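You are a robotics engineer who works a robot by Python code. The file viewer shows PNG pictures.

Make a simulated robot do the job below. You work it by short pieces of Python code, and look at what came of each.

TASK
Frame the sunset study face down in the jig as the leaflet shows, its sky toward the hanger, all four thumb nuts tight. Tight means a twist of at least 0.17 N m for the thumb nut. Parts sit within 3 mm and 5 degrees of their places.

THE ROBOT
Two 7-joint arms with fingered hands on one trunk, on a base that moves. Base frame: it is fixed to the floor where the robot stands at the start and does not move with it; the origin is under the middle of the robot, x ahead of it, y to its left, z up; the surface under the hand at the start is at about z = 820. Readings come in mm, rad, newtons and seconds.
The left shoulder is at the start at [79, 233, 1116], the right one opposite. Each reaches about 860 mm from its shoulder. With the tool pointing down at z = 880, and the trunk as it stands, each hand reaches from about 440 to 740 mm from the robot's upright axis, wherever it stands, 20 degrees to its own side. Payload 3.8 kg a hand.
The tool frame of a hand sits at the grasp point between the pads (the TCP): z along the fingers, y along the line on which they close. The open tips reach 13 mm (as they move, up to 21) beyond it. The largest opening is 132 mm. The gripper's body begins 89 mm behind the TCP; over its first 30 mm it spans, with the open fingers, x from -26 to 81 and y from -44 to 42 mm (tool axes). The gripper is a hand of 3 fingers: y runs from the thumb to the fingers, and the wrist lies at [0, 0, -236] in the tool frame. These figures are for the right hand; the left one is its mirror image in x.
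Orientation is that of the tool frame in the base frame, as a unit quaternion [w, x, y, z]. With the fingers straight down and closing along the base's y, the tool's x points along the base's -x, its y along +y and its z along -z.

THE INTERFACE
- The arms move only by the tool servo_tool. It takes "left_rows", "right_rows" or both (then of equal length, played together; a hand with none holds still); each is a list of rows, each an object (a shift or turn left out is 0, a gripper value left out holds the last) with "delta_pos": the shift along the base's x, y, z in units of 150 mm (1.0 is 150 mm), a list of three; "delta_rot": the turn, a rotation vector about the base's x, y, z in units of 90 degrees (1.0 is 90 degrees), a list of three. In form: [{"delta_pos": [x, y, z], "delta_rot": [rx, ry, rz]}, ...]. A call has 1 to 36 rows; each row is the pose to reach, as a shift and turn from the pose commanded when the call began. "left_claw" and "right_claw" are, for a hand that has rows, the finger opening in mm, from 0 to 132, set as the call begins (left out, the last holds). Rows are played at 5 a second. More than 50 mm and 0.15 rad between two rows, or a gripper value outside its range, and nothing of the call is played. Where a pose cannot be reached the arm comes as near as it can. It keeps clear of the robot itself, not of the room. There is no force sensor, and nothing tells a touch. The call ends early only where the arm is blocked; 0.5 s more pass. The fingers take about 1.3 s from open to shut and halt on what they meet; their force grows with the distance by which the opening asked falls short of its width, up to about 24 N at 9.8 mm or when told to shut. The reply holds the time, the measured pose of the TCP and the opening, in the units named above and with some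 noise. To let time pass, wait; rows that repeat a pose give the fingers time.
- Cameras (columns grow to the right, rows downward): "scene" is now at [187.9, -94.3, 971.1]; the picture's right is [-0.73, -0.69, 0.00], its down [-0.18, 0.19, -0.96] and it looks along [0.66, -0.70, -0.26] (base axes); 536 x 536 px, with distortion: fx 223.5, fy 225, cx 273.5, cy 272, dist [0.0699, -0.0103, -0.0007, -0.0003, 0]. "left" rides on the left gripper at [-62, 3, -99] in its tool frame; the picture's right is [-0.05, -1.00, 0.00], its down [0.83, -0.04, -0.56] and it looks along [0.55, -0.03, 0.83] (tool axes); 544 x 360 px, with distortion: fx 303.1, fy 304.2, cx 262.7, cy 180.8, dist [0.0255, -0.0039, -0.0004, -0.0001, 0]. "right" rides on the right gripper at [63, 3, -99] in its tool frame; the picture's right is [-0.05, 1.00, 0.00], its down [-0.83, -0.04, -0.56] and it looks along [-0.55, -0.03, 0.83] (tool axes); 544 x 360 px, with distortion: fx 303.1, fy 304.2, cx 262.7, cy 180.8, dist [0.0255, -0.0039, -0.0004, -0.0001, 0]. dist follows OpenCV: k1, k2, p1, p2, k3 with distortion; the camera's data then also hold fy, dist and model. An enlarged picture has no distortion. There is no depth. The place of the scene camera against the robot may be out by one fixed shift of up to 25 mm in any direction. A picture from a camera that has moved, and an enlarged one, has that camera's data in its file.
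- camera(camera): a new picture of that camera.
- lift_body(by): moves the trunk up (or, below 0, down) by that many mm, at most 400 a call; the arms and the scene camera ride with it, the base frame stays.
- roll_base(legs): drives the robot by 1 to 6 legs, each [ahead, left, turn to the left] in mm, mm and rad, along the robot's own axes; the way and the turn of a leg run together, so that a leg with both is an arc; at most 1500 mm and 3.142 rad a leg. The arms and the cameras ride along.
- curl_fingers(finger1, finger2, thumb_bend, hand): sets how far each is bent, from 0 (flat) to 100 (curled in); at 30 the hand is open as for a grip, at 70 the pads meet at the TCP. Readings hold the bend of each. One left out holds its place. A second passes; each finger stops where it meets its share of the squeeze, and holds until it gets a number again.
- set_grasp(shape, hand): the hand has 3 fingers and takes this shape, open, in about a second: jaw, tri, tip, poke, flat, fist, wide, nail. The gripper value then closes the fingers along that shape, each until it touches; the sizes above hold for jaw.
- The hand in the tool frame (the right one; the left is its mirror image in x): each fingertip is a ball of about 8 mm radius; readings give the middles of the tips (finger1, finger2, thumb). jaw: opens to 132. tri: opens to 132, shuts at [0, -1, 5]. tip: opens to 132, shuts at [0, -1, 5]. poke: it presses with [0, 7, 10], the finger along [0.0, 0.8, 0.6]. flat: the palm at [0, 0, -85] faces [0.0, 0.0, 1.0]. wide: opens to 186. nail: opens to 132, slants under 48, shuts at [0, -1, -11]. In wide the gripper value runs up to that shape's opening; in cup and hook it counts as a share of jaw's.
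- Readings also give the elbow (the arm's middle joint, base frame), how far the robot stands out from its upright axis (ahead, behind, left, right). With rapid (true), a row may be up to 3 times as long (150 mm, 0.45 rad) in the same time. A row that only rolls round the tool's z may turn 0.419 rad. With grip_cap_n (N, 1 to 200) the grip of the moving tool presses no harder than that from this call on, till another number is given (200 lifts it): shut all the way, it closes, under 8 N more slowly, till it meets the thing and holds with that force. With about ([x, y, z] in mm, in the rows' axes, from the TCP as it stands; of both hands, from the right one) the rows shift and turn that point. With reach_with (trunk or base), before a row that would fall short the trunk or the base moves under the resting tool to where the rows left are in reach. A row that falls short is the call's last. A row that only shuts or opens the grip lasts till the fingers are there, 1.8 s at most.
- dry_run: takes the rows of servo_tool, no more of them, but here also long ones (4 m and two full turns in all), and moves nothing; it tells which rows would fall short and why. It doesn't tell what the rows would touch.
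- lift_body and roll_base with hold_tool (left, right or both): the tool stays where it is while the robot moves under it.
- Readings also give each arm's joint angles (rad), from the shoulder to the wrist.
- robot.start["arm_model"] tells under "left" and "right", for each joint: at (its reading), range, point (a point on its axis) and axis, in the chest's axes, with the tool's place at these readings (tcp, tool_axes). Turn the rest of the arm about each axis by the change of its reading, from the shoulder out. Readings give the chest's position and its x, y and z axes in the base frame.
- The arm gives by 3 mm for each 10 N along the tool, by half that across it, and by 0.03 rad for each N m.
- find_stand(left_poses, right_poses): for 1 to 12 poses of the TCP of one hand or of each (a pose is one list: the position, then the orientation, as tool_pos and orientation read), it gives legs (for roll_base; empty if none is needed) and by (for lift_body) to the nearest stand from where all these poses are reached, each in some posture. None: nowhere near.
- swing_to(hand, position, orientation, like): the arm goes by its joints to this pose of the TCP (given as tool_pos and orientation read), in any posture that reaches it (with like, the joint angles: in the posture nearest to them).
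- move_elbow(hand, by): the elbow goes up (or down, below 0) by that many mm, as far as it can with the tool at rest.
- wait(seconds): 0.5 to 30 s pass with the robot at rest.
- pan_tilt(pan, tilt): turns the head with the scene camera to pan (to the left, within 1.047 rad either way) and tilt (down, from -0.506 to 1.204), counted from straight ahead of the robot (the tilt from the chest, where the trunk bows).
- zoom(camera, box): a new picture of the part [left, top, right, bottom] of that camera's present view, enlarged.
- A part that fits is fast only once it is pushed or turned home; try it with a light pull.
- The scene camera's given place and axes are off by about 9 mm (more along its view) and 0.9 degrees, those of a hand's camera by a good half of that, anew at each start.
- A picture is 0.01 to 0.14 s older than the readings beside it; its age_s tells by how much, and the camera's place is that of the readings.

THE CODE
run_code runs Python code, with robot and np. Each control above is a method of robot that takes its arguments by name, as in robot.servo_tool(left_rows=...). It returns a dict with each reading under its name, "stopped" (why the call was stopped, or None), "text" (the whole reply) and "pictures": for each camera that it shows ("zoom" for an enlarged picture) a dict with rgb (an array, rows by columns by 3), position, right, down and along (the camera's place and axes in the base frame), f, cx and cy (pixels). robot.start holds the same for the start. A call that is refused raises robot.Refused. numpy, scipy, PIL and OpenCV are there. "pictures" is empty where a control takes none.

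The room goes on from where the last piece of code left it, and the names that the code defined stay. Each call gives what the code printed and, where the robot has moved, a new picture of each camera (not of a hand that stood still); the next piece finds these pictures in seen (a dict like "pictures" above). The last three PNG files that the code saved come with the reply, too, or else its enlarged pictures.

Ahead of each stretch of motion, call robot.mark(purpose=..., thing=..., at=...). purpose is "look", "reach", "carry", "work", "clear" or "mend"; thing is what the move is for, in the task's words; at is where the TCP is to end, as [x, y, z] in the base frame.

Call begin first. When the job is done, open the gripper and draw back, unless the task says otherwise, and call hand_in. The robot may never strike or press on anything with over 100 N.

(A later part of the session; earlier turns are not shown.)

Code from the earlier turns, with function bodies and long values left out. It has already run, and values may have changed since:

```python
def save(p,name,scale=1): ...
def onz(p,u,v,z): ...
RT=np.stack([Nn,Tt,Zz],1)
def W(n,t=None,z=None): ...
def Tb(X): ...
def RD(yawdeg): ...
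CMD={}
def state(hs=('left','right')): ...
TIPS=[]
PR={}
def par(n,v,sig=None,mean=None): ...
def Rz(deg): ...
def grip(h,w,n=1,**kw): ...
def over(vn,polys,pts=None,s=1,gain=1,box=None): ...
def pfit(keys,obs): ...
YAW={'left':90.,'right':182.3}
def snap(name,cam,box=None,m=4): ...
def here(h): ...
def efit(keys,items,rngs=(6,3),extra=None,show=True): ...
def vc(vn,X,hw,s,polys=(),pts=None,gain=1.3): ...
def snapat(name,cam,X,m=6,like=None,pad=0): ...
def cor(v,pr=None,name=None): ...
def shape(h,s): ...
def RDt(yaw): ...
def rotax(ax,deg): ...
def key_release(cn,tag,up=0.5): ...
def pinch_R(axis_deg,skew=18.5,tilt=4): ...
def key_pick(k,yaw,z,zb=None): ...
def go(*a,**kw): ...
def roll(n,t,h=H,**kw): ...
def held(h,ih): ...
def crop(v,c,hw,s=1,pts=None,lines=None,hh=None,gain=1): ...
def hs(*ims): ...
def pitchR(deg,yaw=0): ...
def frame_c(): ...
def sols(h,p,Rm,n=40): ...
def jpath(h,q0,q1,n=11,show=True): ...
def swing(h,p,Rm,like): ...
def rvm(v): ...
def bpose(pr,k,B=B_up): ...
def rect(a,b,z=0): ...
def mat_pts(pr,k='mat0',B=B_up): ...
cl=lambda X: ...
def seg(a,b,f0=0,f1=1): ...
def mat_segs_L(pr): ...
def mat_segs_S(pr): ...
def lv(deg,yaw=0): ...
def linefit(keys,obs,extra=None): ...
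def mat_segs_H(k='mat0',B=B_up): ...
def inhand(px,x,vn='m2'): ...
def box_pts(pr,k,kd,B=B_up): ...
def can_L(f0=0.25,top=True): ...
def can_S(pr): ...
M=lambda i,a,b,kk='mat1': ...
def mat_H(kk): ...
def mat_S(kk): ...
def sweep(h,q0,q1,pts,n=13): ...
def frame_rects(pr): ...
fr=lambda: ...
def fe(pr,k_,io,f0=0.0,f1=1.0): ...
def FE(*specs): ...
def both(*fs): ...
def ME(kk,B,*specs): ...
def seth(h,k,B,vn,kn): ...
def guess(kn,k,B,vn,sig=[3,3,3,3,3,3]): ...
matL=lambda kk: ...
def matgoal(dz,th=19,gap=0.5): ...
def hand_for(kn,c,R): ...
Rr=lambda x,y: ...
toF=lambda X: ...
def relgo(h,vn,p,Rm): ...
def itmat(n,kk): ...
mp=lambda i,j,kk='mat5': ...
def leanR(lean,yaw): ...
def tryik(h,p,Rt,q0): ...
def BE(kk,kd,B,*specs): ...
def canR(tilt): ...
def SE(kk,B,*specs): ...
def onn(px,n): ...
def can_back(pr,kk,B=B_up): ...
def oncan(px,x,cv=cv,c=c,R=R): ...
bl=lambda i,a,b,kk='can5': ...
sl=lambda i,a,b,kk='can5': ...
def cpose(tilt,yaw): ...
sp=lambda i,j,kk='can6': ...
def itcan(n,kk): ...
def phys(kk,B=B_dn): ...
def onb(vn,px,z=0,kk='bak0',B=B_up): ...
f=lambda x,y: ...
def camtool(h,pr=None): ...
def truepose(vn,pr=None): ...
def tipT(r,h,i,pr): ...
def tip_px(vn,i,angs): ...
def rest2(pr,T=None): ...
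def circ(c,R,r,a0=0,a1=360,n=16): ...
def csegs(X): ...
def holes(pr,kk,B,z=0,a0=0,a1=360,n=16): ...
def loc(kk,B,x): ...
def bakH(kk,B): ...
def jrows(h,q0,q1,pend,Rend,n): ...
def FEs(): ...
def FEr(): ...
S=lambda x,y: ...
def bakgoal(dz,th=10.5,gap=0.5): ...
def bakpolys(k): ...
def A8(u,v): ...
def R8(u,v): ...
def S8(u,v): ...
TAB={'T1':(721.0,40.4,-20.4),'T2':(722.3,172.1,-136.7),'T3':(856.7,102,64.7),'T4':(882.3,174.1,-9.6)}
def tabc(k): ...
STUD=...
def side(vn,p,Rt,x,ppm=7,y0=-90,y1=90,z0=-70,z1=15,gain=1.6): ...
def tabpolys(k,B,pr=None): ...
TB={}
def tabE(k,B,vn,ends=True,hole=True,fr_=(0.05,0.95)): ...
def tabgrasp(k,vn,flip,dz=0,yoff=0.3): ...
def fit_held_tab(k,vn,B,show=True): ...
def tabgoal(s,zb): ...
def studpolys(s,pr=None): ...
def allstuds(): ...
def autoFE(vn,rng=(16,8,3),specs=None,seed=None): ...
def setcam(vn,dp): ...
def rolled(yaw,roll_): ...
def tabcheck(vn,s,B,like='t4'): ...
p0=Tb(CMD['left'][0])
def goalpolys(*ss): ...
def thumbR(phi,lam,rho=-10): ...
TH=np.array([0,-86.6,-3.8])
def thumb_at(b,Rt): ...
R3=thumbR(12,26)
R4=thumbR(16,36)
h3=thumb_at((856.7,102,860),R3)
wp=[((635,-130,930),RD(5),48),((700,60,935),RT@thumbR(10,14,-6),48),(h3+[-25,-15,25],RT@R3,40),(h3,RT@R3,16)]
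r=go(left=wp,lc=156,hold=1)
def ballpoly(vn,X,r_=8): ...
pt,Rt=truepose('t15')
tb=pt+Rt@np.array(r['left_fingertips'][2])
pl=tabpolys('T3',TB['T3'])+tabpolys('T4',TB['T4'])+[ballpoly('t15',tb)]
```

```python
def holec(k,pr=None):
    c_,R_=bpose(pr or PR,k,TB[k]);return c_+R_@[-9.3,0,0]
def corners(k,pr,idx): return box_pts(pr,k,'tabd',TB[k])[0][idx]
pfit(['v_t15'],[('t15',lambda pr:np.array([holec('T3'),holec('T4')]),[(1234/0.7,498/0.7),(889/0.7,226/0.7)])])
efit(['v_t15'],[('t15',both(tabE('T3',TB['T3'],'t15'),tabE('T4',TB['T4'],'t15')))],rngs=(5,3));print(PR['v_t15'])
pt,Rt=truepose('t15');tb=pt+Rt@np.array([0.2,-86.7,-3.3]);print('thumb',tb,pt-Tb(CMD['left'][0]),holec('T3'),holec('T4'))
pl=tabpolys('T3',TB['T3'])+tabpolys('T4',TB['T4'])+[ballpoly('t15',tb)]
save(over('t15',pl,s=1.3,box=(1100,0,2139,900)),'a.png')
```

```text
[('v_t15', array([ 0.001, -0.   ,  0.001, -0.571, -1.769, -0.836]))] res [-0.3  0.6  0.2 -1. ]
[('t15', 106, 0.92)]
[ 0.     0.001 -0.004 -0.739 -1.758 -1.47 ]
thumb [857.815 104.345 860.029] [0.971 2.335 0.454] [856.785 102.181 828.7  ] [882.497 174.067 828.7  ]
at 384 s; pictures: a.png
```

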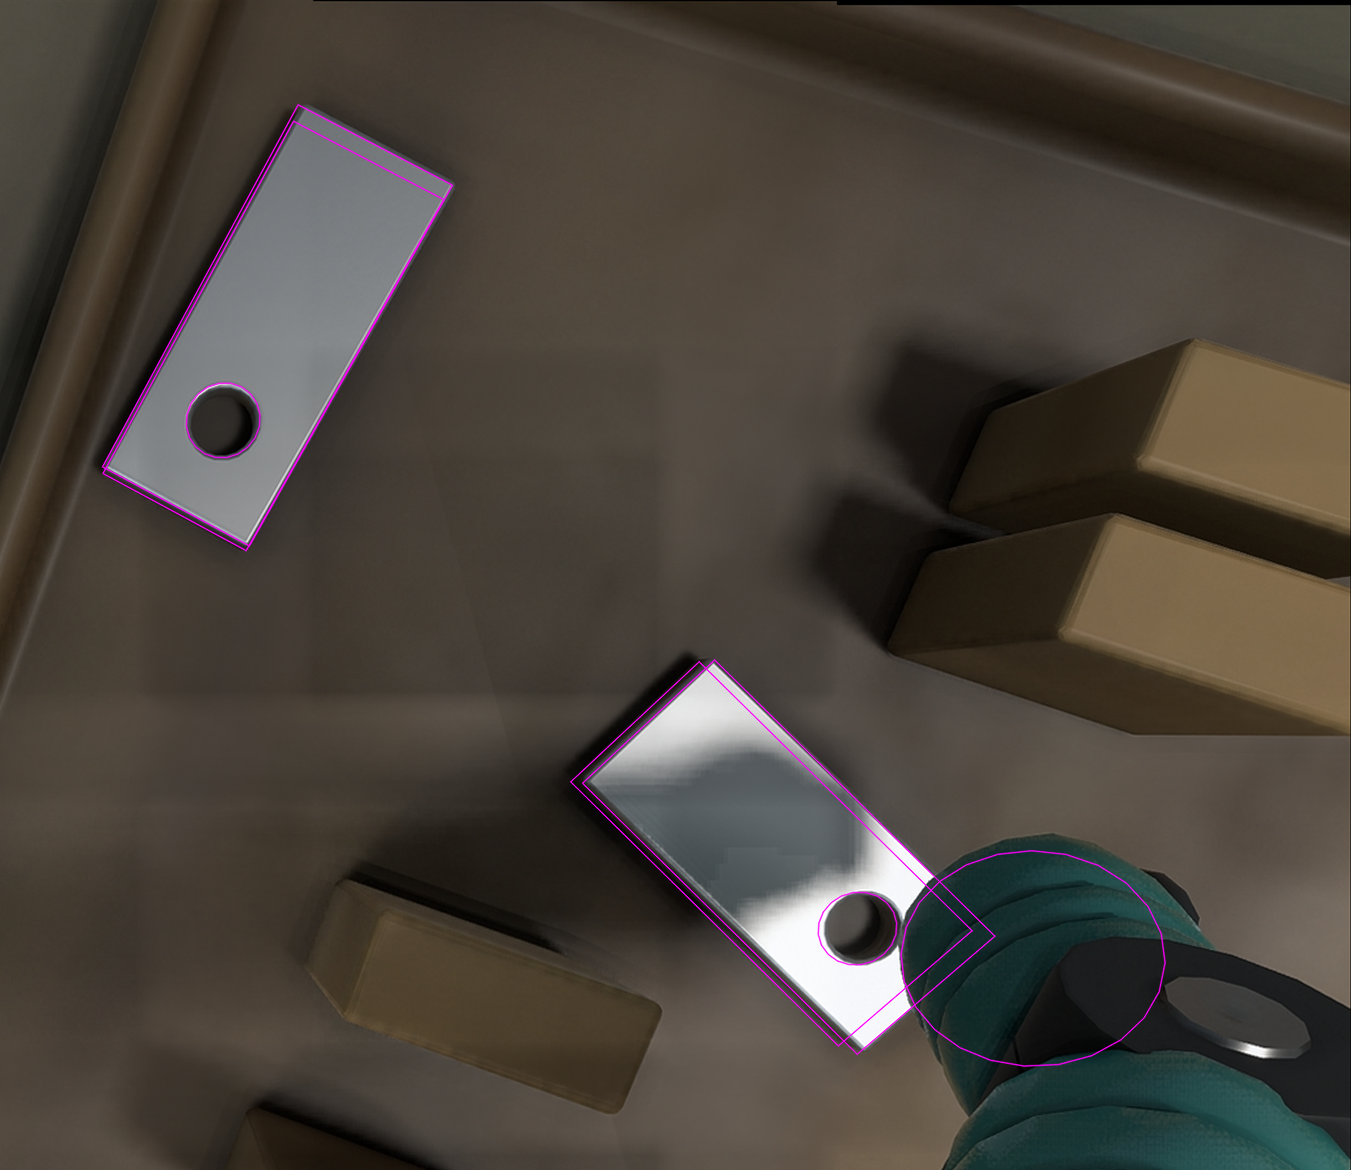

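```python
p0=Tb(CMD['left'][0]);off=p0-tb   # command = ball + off
b0=np.array([856.8,102.0,834.2])
r=go(left=[(b0+off+[0,0,8],None,10),(b0+off,None,3.5)],quiet=True);state(['left'])
robot.mark(purpose='work',thing='tab',at=[float(x) for x in W(*(np.array([696,24,834.2])+off))])
r=go(left=[(b0+off+[-7,-13,0],None,6),(np.array([825,72,834.2])+off,None,10)])
snap('t16','left');PR['v_t16']=PR['v_t15'].copy()
par('T3b',PR['T3']+np.r_[825-856.8,72-102,0,0,0,0],[10,10,0.3,0.05,0.05,20]);TB['T3b']=TB['T3']
pl=tabpolys('T3b',TB['T3'])+tabpolys('T4',TB['T4'])
save(over('t16',pl,s=0.7),'a.png')
snapat('t16s','scene',[PR['T3b'][:3]+[0,0,20]],m=6);PR['v_t16s']=PR['v_b6s'].copy();save(over('t16s',pl,s=2,gain=1.5),'b.png')
```

```text
left pos [833.119 182.884 847.1  ] yaw 16.11 z-axis [ 39.1  25.  -88.6] err [0.146 0.192 2.776] [-0.449 -0.224 -0.325] grip 156.6 wide 
   tips [[-12.1, 85.9, -1.0], [11.7, 85.4, -2.0], [-0.5, -88.6, -4.2]] q [1.81, 1.007, -1.834, 0.829, -1.503, 0.885, -1.002] elbow [ 455.  132. 1145.]
t 385.2 base [ 104.726 -266.042] head -0.003 chest z 1124.8 stopped None
left pos [801.323 151.391 845.3  ] yaw 16.42 z-axis [ 39.1  25.  -88.6] err [ 0.15  -1.301  0.976] [-0.619 -0.31  -0.019] grip 155.4 wide 
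   tips [[-12.1, 85.9, -1.0], [11.7, 85.4, -2.0], [-0.1, -87.3, -3.4]] q [1.88, 1.107, -1.899, 1.143, -1.644, 0.88, -0.733] elbow [ 441.  154. 1167.]
t 387.4 base [ 104.818 -266.002] head -0.003 chest z 1124.6 stopped None
at 387 s; pictures: scene, left, a.png, b.png
```

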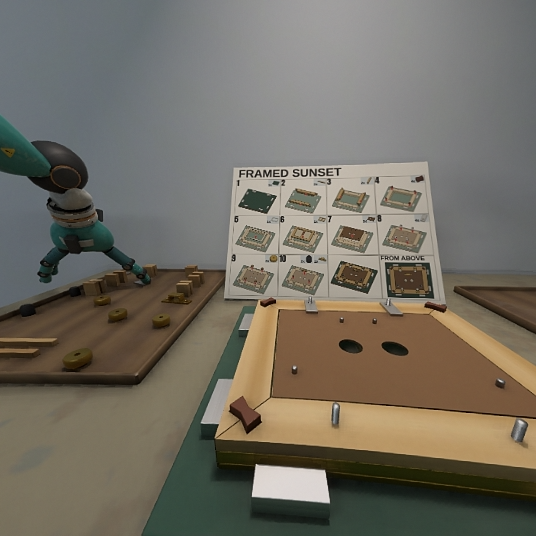

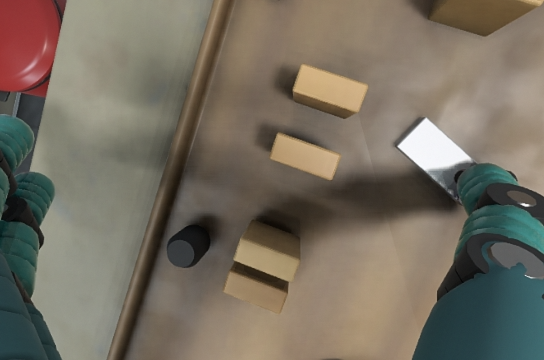

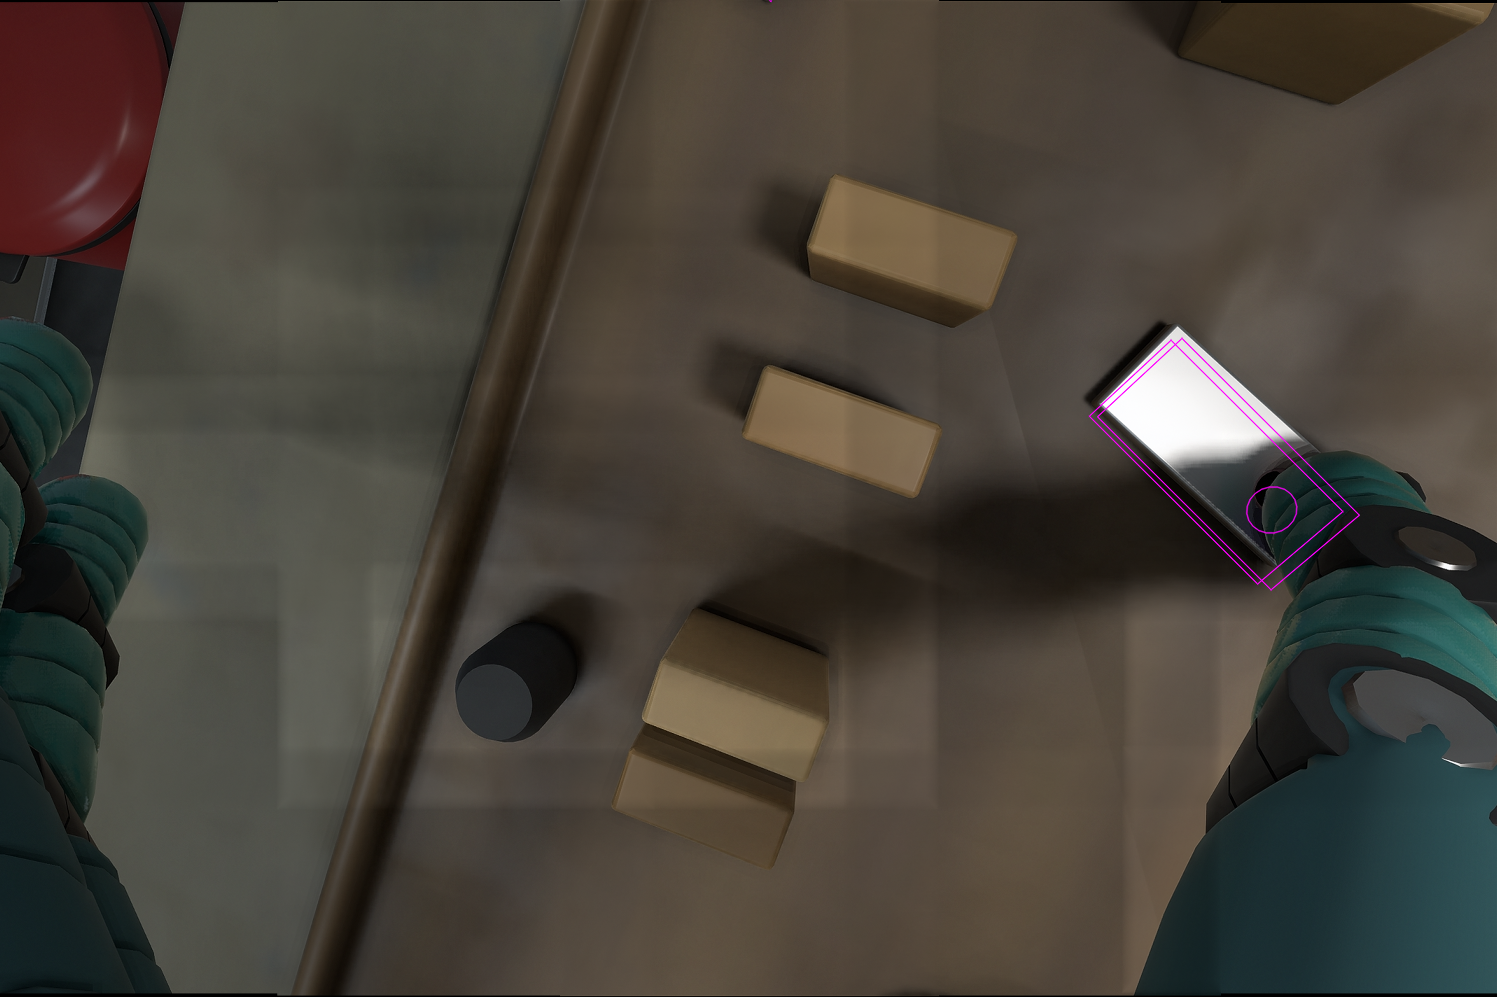

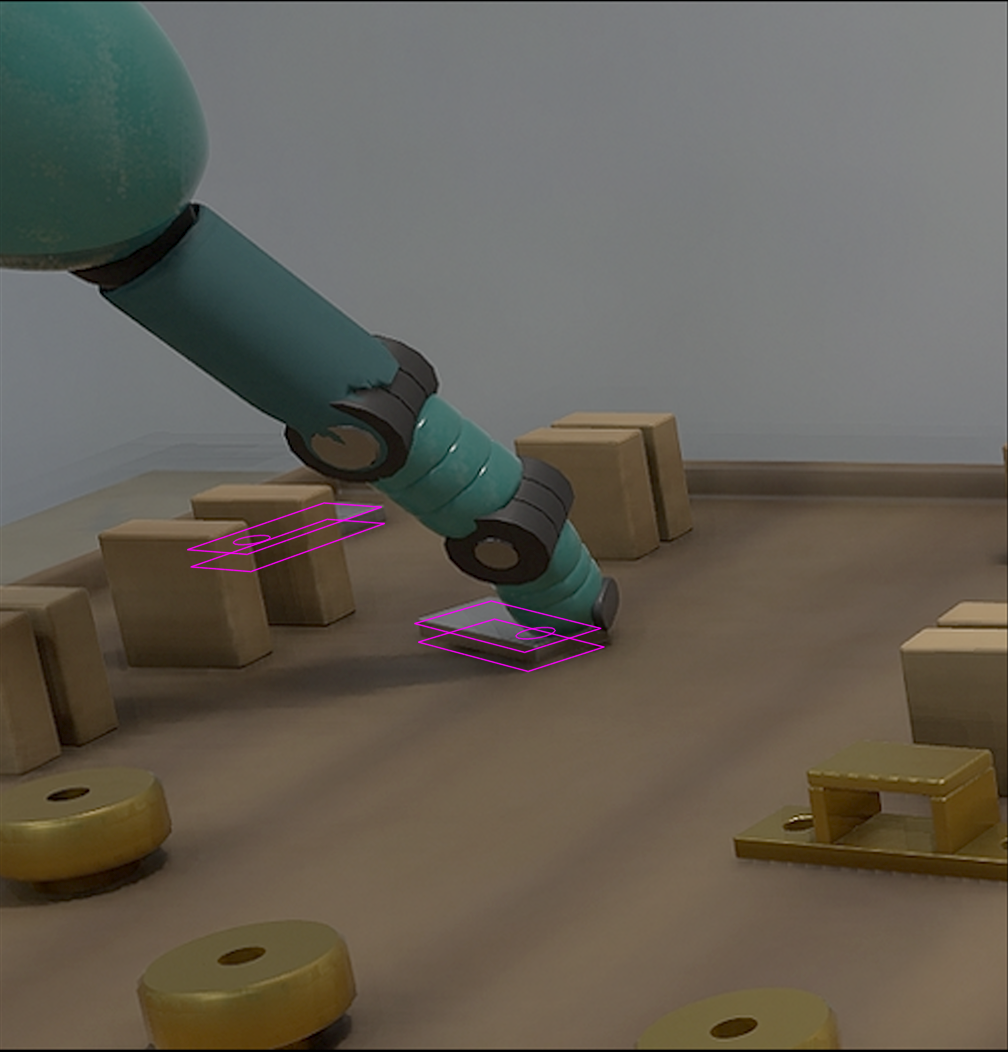

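```python
r=go(left=[(np.array([765,36,834.2])+off,None,16),(np.array([700,25,834.2])+off,None,16)],quiet=True);state(['left'])
off4=off-thumb_at((0,0,0),R3)+thumb_at((0,0,0),R4)
robot.mark(purpose='reach',thing='tab',at=[float(x) for x in W(*(np.array([882.5,174,834.2])+off4))])
Rc3=CMD['left'][1]
r=go(left=[(np.array([700,25,850])+off,None,12),(np.array([745,60,880])+off,RT@R3,30),(np.array([872,168,880])+off4,RT@R4,42),(np.array([882.5,173,858])+off4,RT@R4,14)],hold=1)
snap('t17','left');PR['v_t17']=PR['v_t15'].copy()
pt,Rt=truepose('t17');tb=pt+Rt@np.array([0.2,-86.7,-3.3]);print('thumb',tb)
pl=tabpolys('T4',TB['T4'])+[ballpoly('t17',tb)]
save(over('t17',pl,s=0.7),'a.png')
snapat('t17s','scene',[PR['T4'][:3]+[0,0,20],(700,25,828)],m=6,pad=20);PR['v_t17s']=PR['v_b6s'].copy();save(over('t17s',pl,s=2,gain=1.5),'b.png')
```

```text
left pos [676.27  104.816 843.2  ] yaw 16.25 z-axis [ 39.   25.3 -88.5] err [ 0.097 -0.875 -1.124] [-0.365 -0.205 -0.188] grip 154.8 wide 
   tips [[-12.1, 85.9, -1.0], [11.7, 85.4, -2.0], [-0.6, -87.5, -2.7]] q [1.955, 1.347, -1.974, 1.822, -2.0, 0.986, -0.213] elbow [ 387.  206. 1210.]
t 389.9 base [ 104.818 -266.002] head -0.003 chest z 1128.3 stopped None
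left pos [851.393 249.92  866.9  ] yaw 21.92 z-axis [ 50.7  32.3 -79.9] err [ 0.079 -1.519 -0.21 ] [-0.262  0.08   0.028] grip 155.6 wide 
   tips [[-12.1, 85.9, -1.0], [11.7, 85.4, -2.0], [-0.6, -87.5, -2.7]] q [1.758, 1.038, -1.848, 0.737, -1.555, 0.723, -0.96] elbow [ 445.  143. 1143.]
t 392.7 base [ 104.818 -266.002] head -0.003 chest z 1127.8 stopped None
thumb [881.661 172.153 859.149]
at 393 s; pictures: scene, left, a.png, b.png
```

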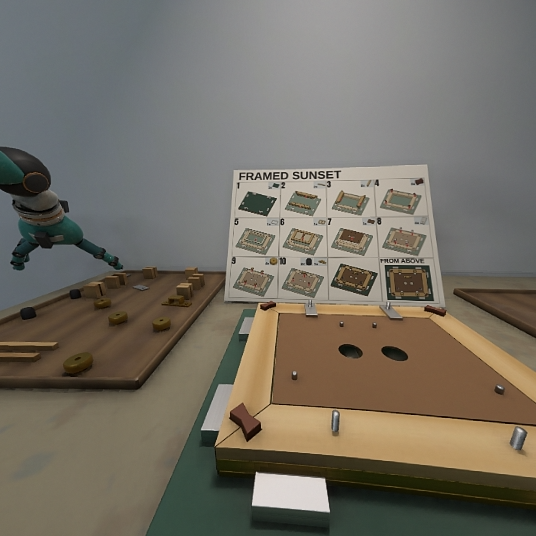

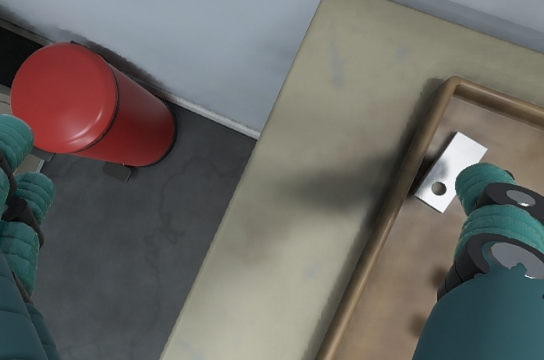

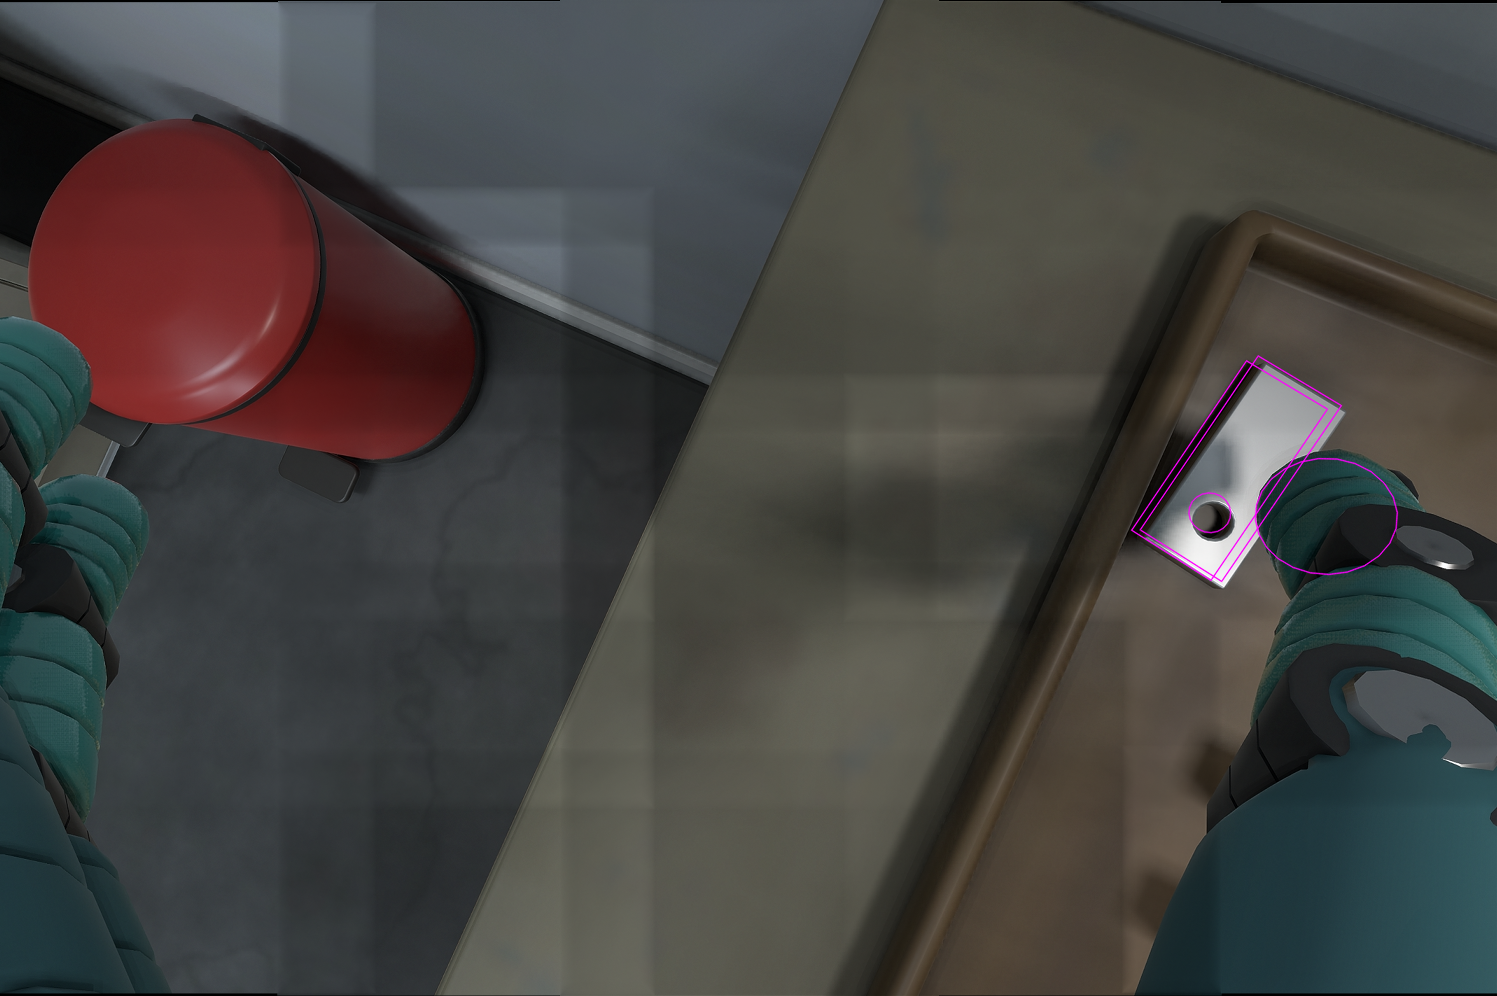

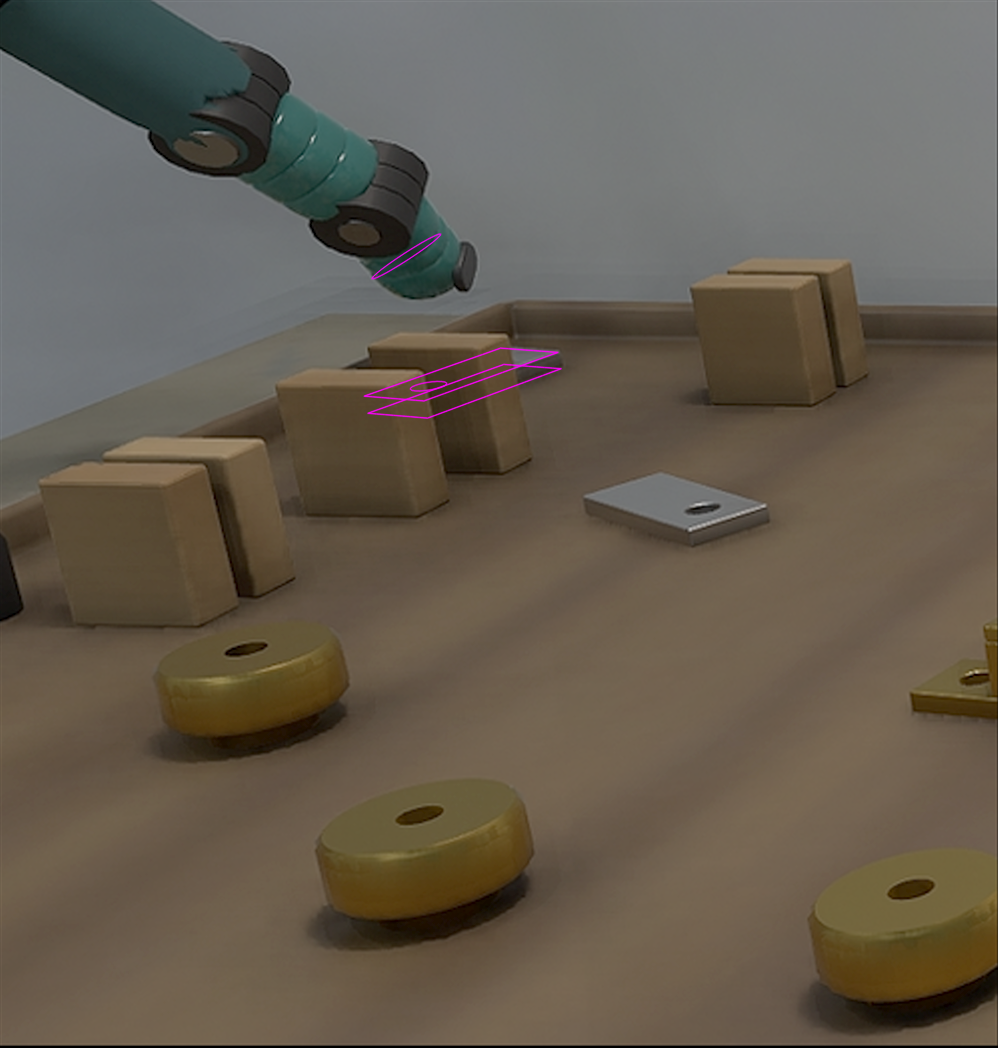

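```python
pfit(['v_t17'],[('t17',lambda pr:np.array([holec('T4'),corners('T4',PR,1),corners('T4',PR,0)]),[(1213/0.7,521/0.7),(1344/0.7,413/0.7),(1224/0.7,586/0.7)])])
pt,Rt=truepose('t17');tb=pt+Rt@np.array([0.2,-86.7,-3.3]);print('thumb',tb)
cv=cor('t17')
def ontool(cv,u,v,pt,Rt,x):
    d=Rt.T@(pj_dir(cv,u,v));o=Rt.T@(cv['position']-pt);return o+d*(x-o[0])/d[0]
def pj_dir(cv,u,v):
    X=onz(cv,u,v,cv['position'][2]-100);d=X-cv['position'];return d/np.linalg.norm(d)
K1=ontool(cv,1436/0.7,546/0.7,pt,Rt,-9.5);K2=ontool(cv,1425/0.7,712/0.7,pt,Rt,-10.5);print(K1,K2)
cs=cor('t17s')
for nm,uv in (('hole',(703,508)),('c1',(585,495)),('c2',(660,474)),('c3',(768,505)),('c4',(692,528))): print(nm,onz(cs,uv[0]/2,uv[1]/2,828.9))
cv15=cor('t15')
for nm,uv in (('canvas rear',(975,485)),('',(1126,543)),('',(1104,599)),('',(957,549)),('bak front',(1373,278)),('',(1342,343))): print(nm,onz(cv15,uv[0]/0.7,uv[1]/0.7,850))
print(onz(cv15,1249/0.7,350/0.7,824.9))
```

```text
[('v_t17', array([ 0.001, -0.   , -0.002, -1.139, -3.019, -1.489]))] res [-0.9 -2.2 -0.2 -1.5  0.8  3.1]
thumb [882.565 173.098 859.217]
[ -9.5   -83.136 -23.331] [-10.5   -62.904 -49.347]
hole [809.742  64.414 828.9  ]
c1 [815.726  92.475 828.9  ]
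c2 [828.227  85.068 828.9  ]
c3 [811.947  52.561 828.9  ]
c4 [799.131  59.941 828.9  ]
canvas rear [845.589 147.887 850.   ]
 [844.821 123.447 850.   ]
 [835.509 123.16  850.   ]
 [835.167 146.843 850.   ]
bak front [892.12  106.472 850.   ]
 [882.392 106.647 850.   ]
[882.152 108.034 824.9  ]
at 393 s; pictures: none, as the robot has not moved
```

```python
BLK=[((835,123.2),(845.6,147.8)),((804,123.2),(814.6,147.8)),((882.3,83),(906,107.8)),((752,123),(777,148))]
def boxd(X,b): 
    lo=np.r_[b[0],820];hi=np.r_[b[1],850];return np.linalg.norm(np.maximum(np.maximum(lo-X,X-hi),0),axis=-1)
def thumbclear(b,Rt):
    P_=np.array([[0,-87,-3.3],[0,-83,-23],[0,-63,-49],[0,-25,-90]]);Q=np.vstack([np.linspace(a,b_,8) for a,b_ in zip(P_[:-1],P_[1:])])
    rad=np.r_[np.full(5,9),np.full(6,12.5),np.full(2,10),np.full(11,13)]
    X=(Q-P_[0])@Rt.T+np.r_[b,836];return [round(float((boxd(X,b_)-rad).min()),1) for b_ in BLK]
for b in [(882.5,174),(881,160),(879,145),(877,132),(872,120),(868,110),(864,100),(862,80)]: print(b,thumbclear(b,R4))
```

```text
(882.5, 174) [21.4, 42.0, 52.0, 70.1]
(881, 160) [11.1, 34.0, 38.6, 63.3]
(879, 145) [5.9, 28.5, 24.6, 57.5]
(877, 132) [4.1, 26.8, 13.5, 54.6]
(872, 120) [0.6, 23.1, 7.0, 50.8]
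(868, 110) [4.2, 20.9, 5.5, 47.8]
(864, 100) [12.3, 21.9, 9.3, 45.4]
(862, 80) [30.3, 33.6, 11.5, 49.4]
at 393 s; pictures: none, as the robot has not moved
```

```python
for b in [(882,160),(882,140),(879,126),(873,115),(868,105),(863,92)]: print(b,thumbclear(b,R4))
p0=Tb(CMD['left'][0]);off4=p0-(tb+[0.5,0,0]);print(off4)
zb=832.8
def B4(n,t,z=None): return np.array([n,t,zb if z is None else z])+off4
r=go(left=[(B4(882.5,174,843),None,9),(B4(882.5,174),None,3.5)],quiet=True);state(['left'])
robot.mark(purpose='work',thing='tab',at=[float(x) for x in W(*B4(765,8))])
r=go(left=[(B4(882,140),None,7),(B4(879,126),None,6)])
snap('t18','left');PR['v_t18']=PR['v_t17'].copy()
par('T4b',PR['T4']+np.r_[879-882.5,126-174,0,0,0,0],[10,10,0.3,0.05,0.05,20]);TB['T4b']=TB['T4']
pl=tabpolys('T4b',TB['T4'])
save(over('t18',pl,s=1.3,box=(1100,200,2139,1100)),'a.png')
snapat('t18s','scene',[PR['T4b'][:3]+[0,0,20]],m=6);PR['v_t18s']=PR['v_b6s'].copy();save(over('t18s',pl,s=2,gain=1.5),'b.png')
```

```text
(882, 160) [11.8, 34.8, 38.4, 64.0]
(882, 140) [8.5, 30.6, 18.9, 59.0]
(879, 126) [5.9, 28.3, 7.4, 55.9]
(873, 115) [3.2, 23.8, 2.8, 51.5]
(868, 105) [8.3, 22.2, 5.3, 47.9]
(863, 92) [19.9, 25.9, 10.3, 46.2]
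[-31.752  78.342   7.893]
left pos [851.279 252.481 843.2  ] yaw 21.94 z-axis [ 51.4  31.5 -79.8] err [0.531 0.139 2.507] [-0.851 -0.4    0.016] grip 156.8 wide 
   tips [[-12.1, 85.9, -1.0], [11.7, 85.4, -2.0], [0.5, -88.0, -4.4]] q [1.705, 1.011, -1.831, 0.693, -1.541, 0.681, -0.976] elbow [ 445.  142. 1126.]
t 394.5 base [ 104.818 -266.002] head -0.003 chest z 1127.8 stopped None
left pos [846.856 204.72  843.4  ] yaw 22.12 z-axis [ 51.3  31.9 -79.7] err [-0.393  0.378  2.707] [-0.658 -0.372  0.193] grip 156.9 wide 
   tips [[-12.1, 85.9, -1.0], [11.7, 85.4, -2.0], [0.5, -88.0, -4.4]] q [1.782, 1.023, -1.908, 0.892, -1.695, 0.709, -0.703] elbow [ 447.  140. 1143.]
t 396.6 base [ 104.818 -266.002] head -0.003 chest z 1127.8 stopped None
at 397 s; pictures: scene, left, a.png, b.png
```

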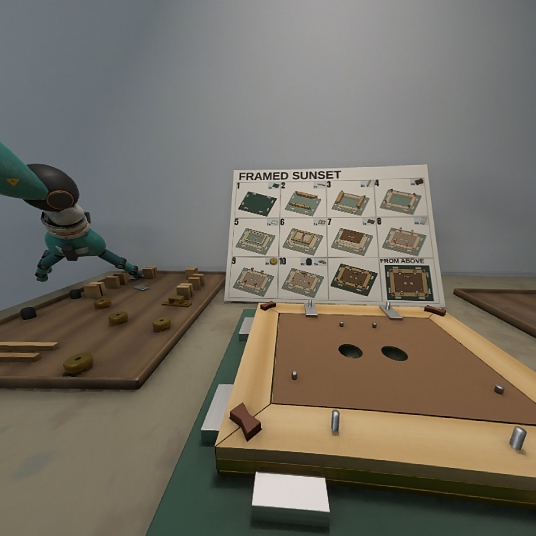

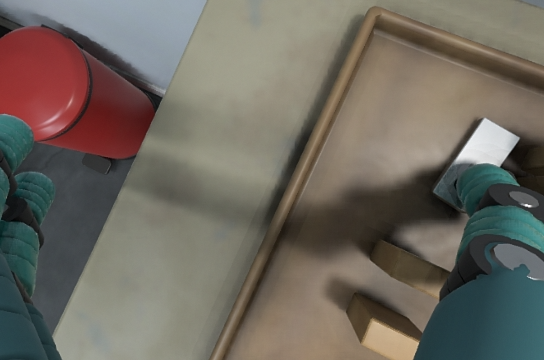

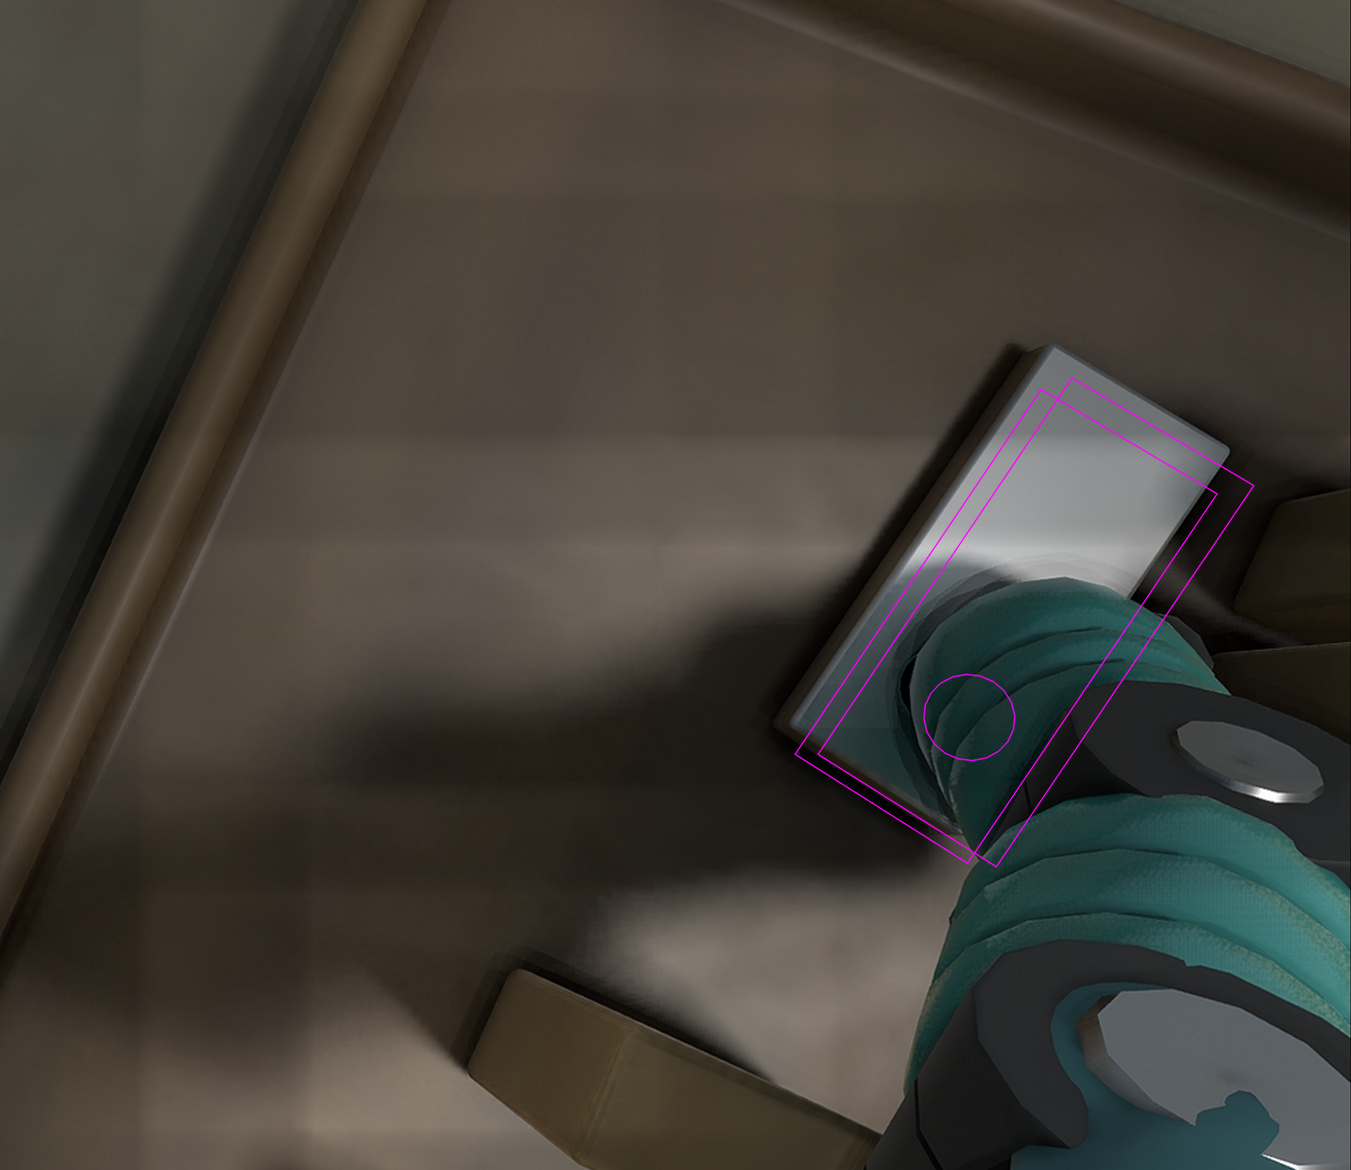

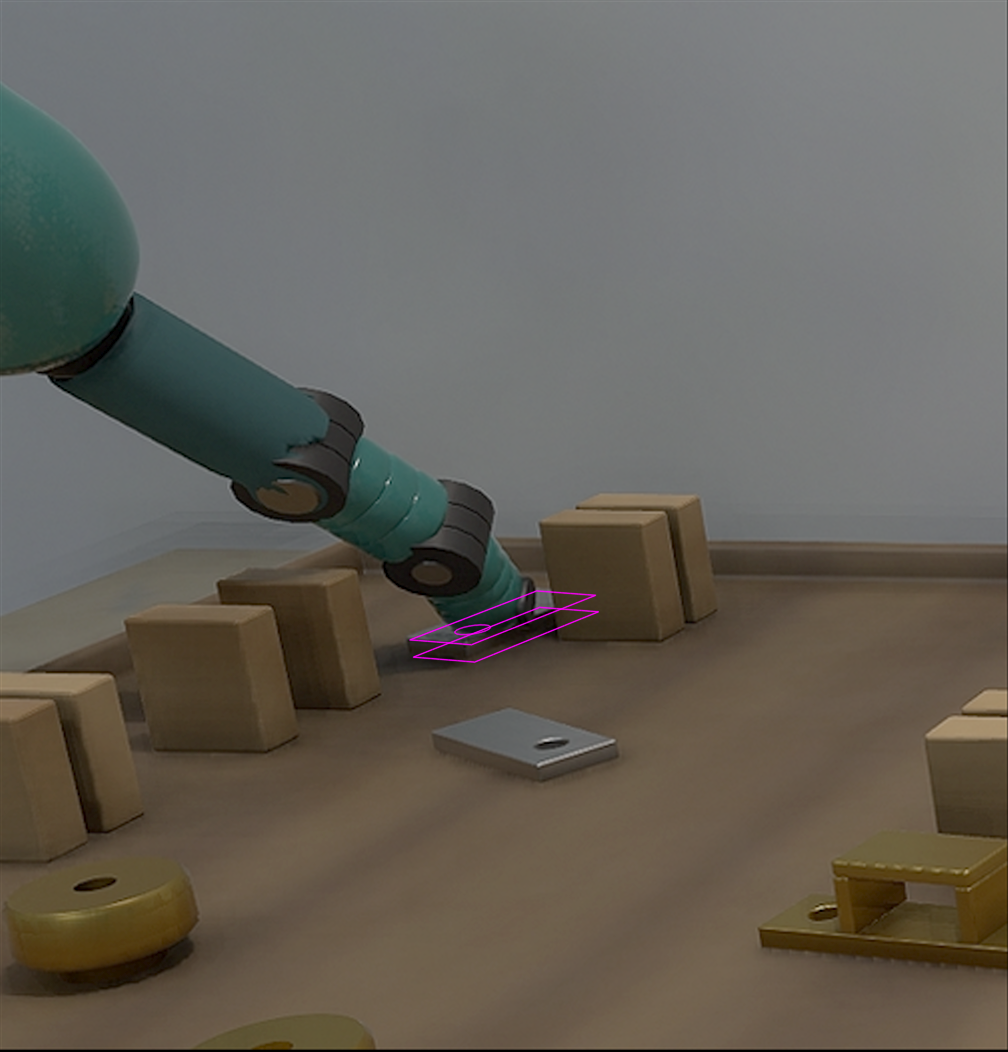

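```python
r=go(left=[(B4(872,114),None,4),(B4(866,103),None,4)])
snap('t19','left');PR['v_t19']=PR['v_t17'].copy()
par('T4b',PR['T4']+np.r_[866-882.5,103-174,0,0,0,0],[10,10,0.3,0.05,0.05,20])
pl=tabpolys('T4b',TB['T4'])
save(over('t19',pl,s=1.0,box=(1100,200,2139,1100)),'a.png')
snapat('t19s','scene',[PR['T4b'][:3]+[0,0,20]],m=6);PR['v_t19s']=PR['v_b6s'].copy();save(over('t19s',[],s=2,gain=1.5),'b.png')
```

```text
left pos [834.44  180.294 842.1  ] yaw 21.98 z-axis [ 51.3  32.2 -79.6] err [ 0.192 -1.048  1.407] [-0.356 -0.353  0.04 ] grip 156.6 wide 
   tips [[-12.1, 85.9, -1.0], [11.7, 85.4, -2.0], [0.1, -88.2, -4.7]] q [1.824, 1.051, -1.948, 1.044, -1.806, 0.733, -0.536] elbow [ 446.  144. 1157.]
t 398.9 base [ 104.818 -266.002] head -0.003 chest z 1127.8 stopped None
at 399 s; pictures: scene, left, a.png, b.png
```

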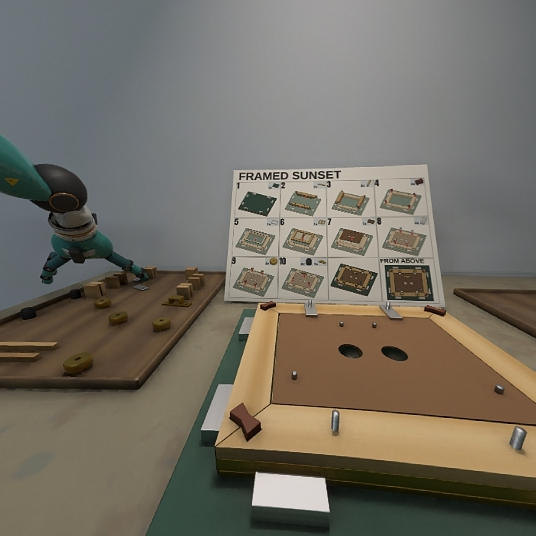

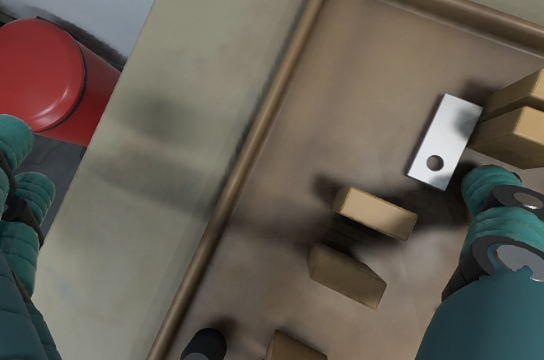

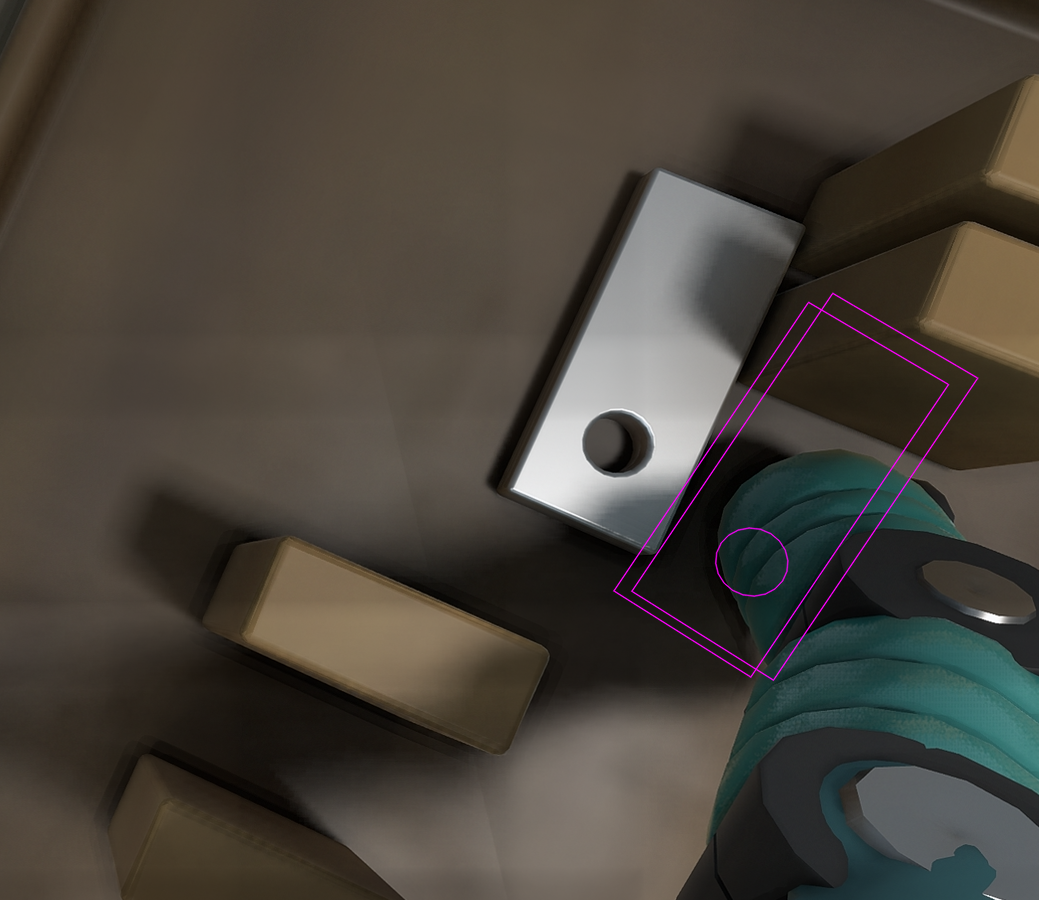

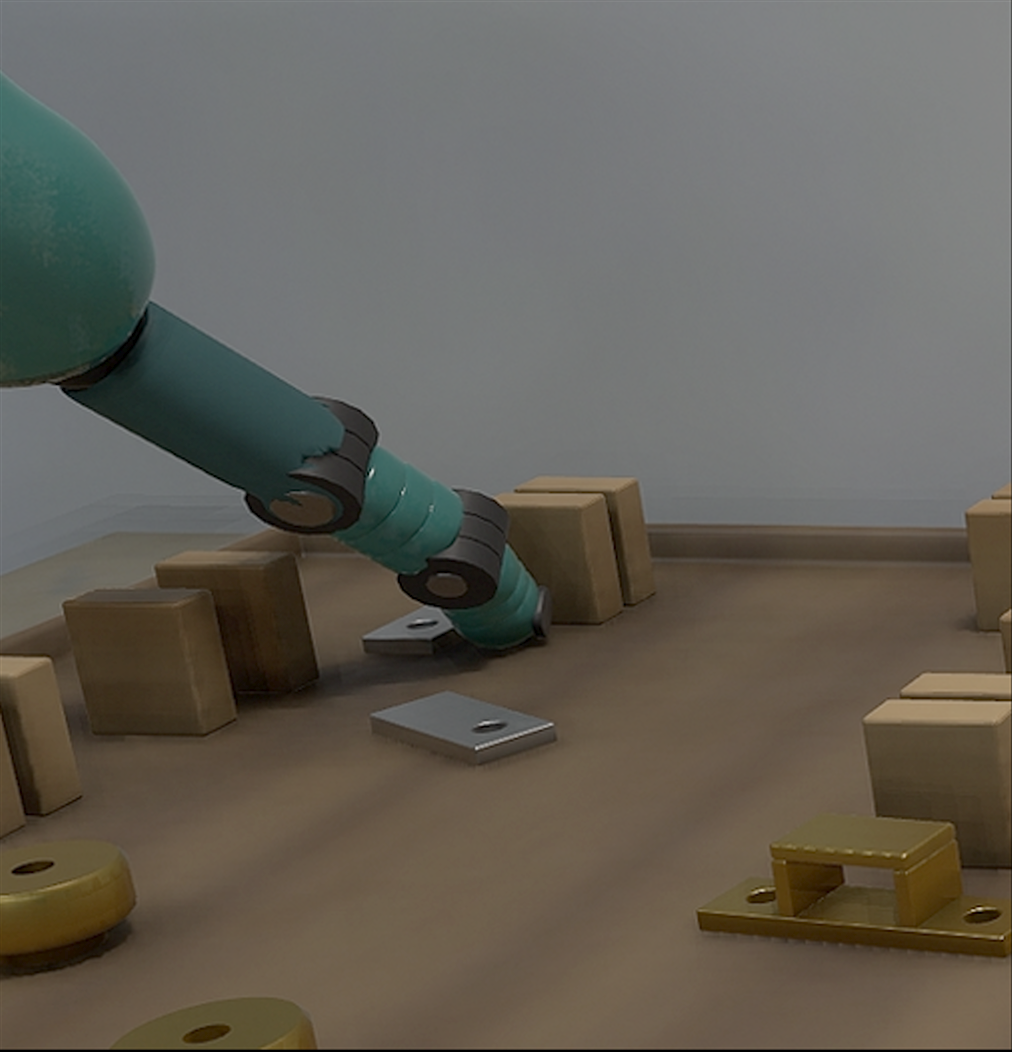

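```python
cvb=cor('t15')
kn={'cr_fl':(975,485),'cr_fr':(1126,543),'cr_nr':(1104,599),'cr_nl':(957,549),'bf_fl':(1373,278),'bf_nl':(1342,343)}
KP={k_:onz(cvb,u/0.7,v/0.7,850) for k_,(u,v) in kn.items()};KP['B']=onz(cvb,1249/0.7,350/0.7,824.9)
o=np.array([1100,200])
pfit(['v_t19'],[('t19',lambda pr:np.array([KP['cr_fr'],KP['cr_nr'],KP['cr_nl'],KP['bf_fl'],KP['bf_nl']]),[o+(548,652),o+(506,757),o+(245,638),o+(965,224),o+(921,327)])])
cv=cor('t19')
Q=np.array([onz(cv,*(o+uv),828.9) for uv in [(657,168),(805,228),(657,553),(508,490),(618,443)]]);print(Q)
print('B',onz(cv,*(o+(738,383)),826.5),KP['B'])
pt,Rt=truepose('t19');tb=pt+Rt@np.array([0.1,-88,-4.5]);print('thumb',tb,tb+off4-Tb(CMD['left'][0]))
for Rt_ in (R4,thumbR(28,32,-14),thumbR(32,33,-16)):
    print([thumbclear(b,Rt_)[:3:2] for b in [(873,118),(862,117),(858,114),(852,110),(843,102)]], (thumb_at((873,118,836),Rt_)+Rt_@[0,0,-236]).round())
```

```text
[('v_t19', array([ 0.001,  0.001, -0.001, -0.087, -0.187, -1.246]))] res [-1.   0.2  0.2 -3.7 -0.2  3.4  2.7 -0.7 -1.7  0.7]
[[897.534 124.859 828.9  ]
 [897.216 109.252 828.9  ]
 [860.781 109.665 828.9  ]
 [860.832 125.451 828.9  ]
 [869.643 117.428 828.9  ]]
B [880.817 108.114 826.5  ] [882.152 108.034 824.9  ]
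thumb [866.017  99.79  835.04 ] [ 0.017 -3.21   2.24 ]
[[1.9, 4.8], [-2.9, 13.3], [-0.7, 16.1], [2.7, 21.4], [10.7, 30.3]] [ 723.  122. 1033.]
[[6.5, 4.3], [1.5, 13.3], [2.1, 16.1], [4.8, 21.4], [12.2, 30.3]] [ 745.   81. 1045.]
[[7.9, 3.6], [2.8, 13.3], [3.2, 16.1], [5.7, 21.4], [12.2, 30.3]] [ 749.   63. 1043.]
at 399 s; pictures: none, as the robot has not moved
```

```python
R5=thumbR(28,32,-14);Rw5=RT@R5
TH=np.array([0,-87,-3.5])
corr=np.array([-1.0,-1.5,0])   # command minus true, free
def B5(n,t,z): return thumb_at((n,t,z),R5)+corr
TAB['T3']=(809.7,64.4,61.5);TB['T3']=Rz(61.5);par('T3',np.r_[809.7+9.3*np.cos(1.073),64.4+9.3*np.sin(1.073),828.9,0,0,0],[5,5,0.3,0.05,0.05,5])
TB['T4']=Rz(-0.8);par('T4',np.r_[Q[:4].mean(0),0,0,0],[5,5,0.3,0.05,0.05,5])
p0=Tb(CMD['left'][0])
wp=[(p0+[-4,-4,14],None,8),(B5(812,66,858),Rw5,22),(B5(810,65,853),Rw5,8)]
go(left=wp+[(B5(810,65,833),Rw5,20),(B5(700,25,833),Rw5,30),(B5(869,118,850),Rw5,40),(B5(869,118,833),Rw5,20)],dry=True)
robot.mark(purpose='mend',thing='tab',at=[float(x) for x in W(*B5(810,65,833))])
r=go(left=wp,hold=1)
snap('t20','left');PR['v_t20']=PR['v_t19'].copy()
pt,Rt=truepose('t20');tb=pt+Rt@TH;print('thumb',tb)
pl=tabpolys('T3',TB['T3'])+tabpolys('T4',TB['T4'])+[ballpoly('t20',tb,9)]
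save(over('t20',pl,s=1.0,box=(900,0,2139,1100),pts=list(KP.values())),'a.png')
```

```text
19 rows; every row is in reach
left fingertips at the last pose, as now bent (base frame): [[818.0, -67.0, 874.0], [798.0, -68.0, 861.0], [844.0, -235.0, 833.0]]
left pos [760.258 134.753 867.   ] yaw 35.51 z-axis [ 34.5  45.2 -82.3] err [-0.455  0.362 -0.969] [-0.201 -0.313 -0.049] grip 158.6 wide 
   tips [[-12.1, 85.9, -1.0], [11.7, 85.4, -2.0], [-0.1, -87.4, -4.1]] q [2.002, 1.089, -2.026, 1.388, -1.862, 1.087, -0.115] elbow [ 441.  140. 1198.]
t 401.0 base [ 104.818 -266.002] head -0.003 chest z 1127.9 stopped None
thumb [808.167  64.903 852.665]
at 401 s; pictures: scene, left, a.png
```

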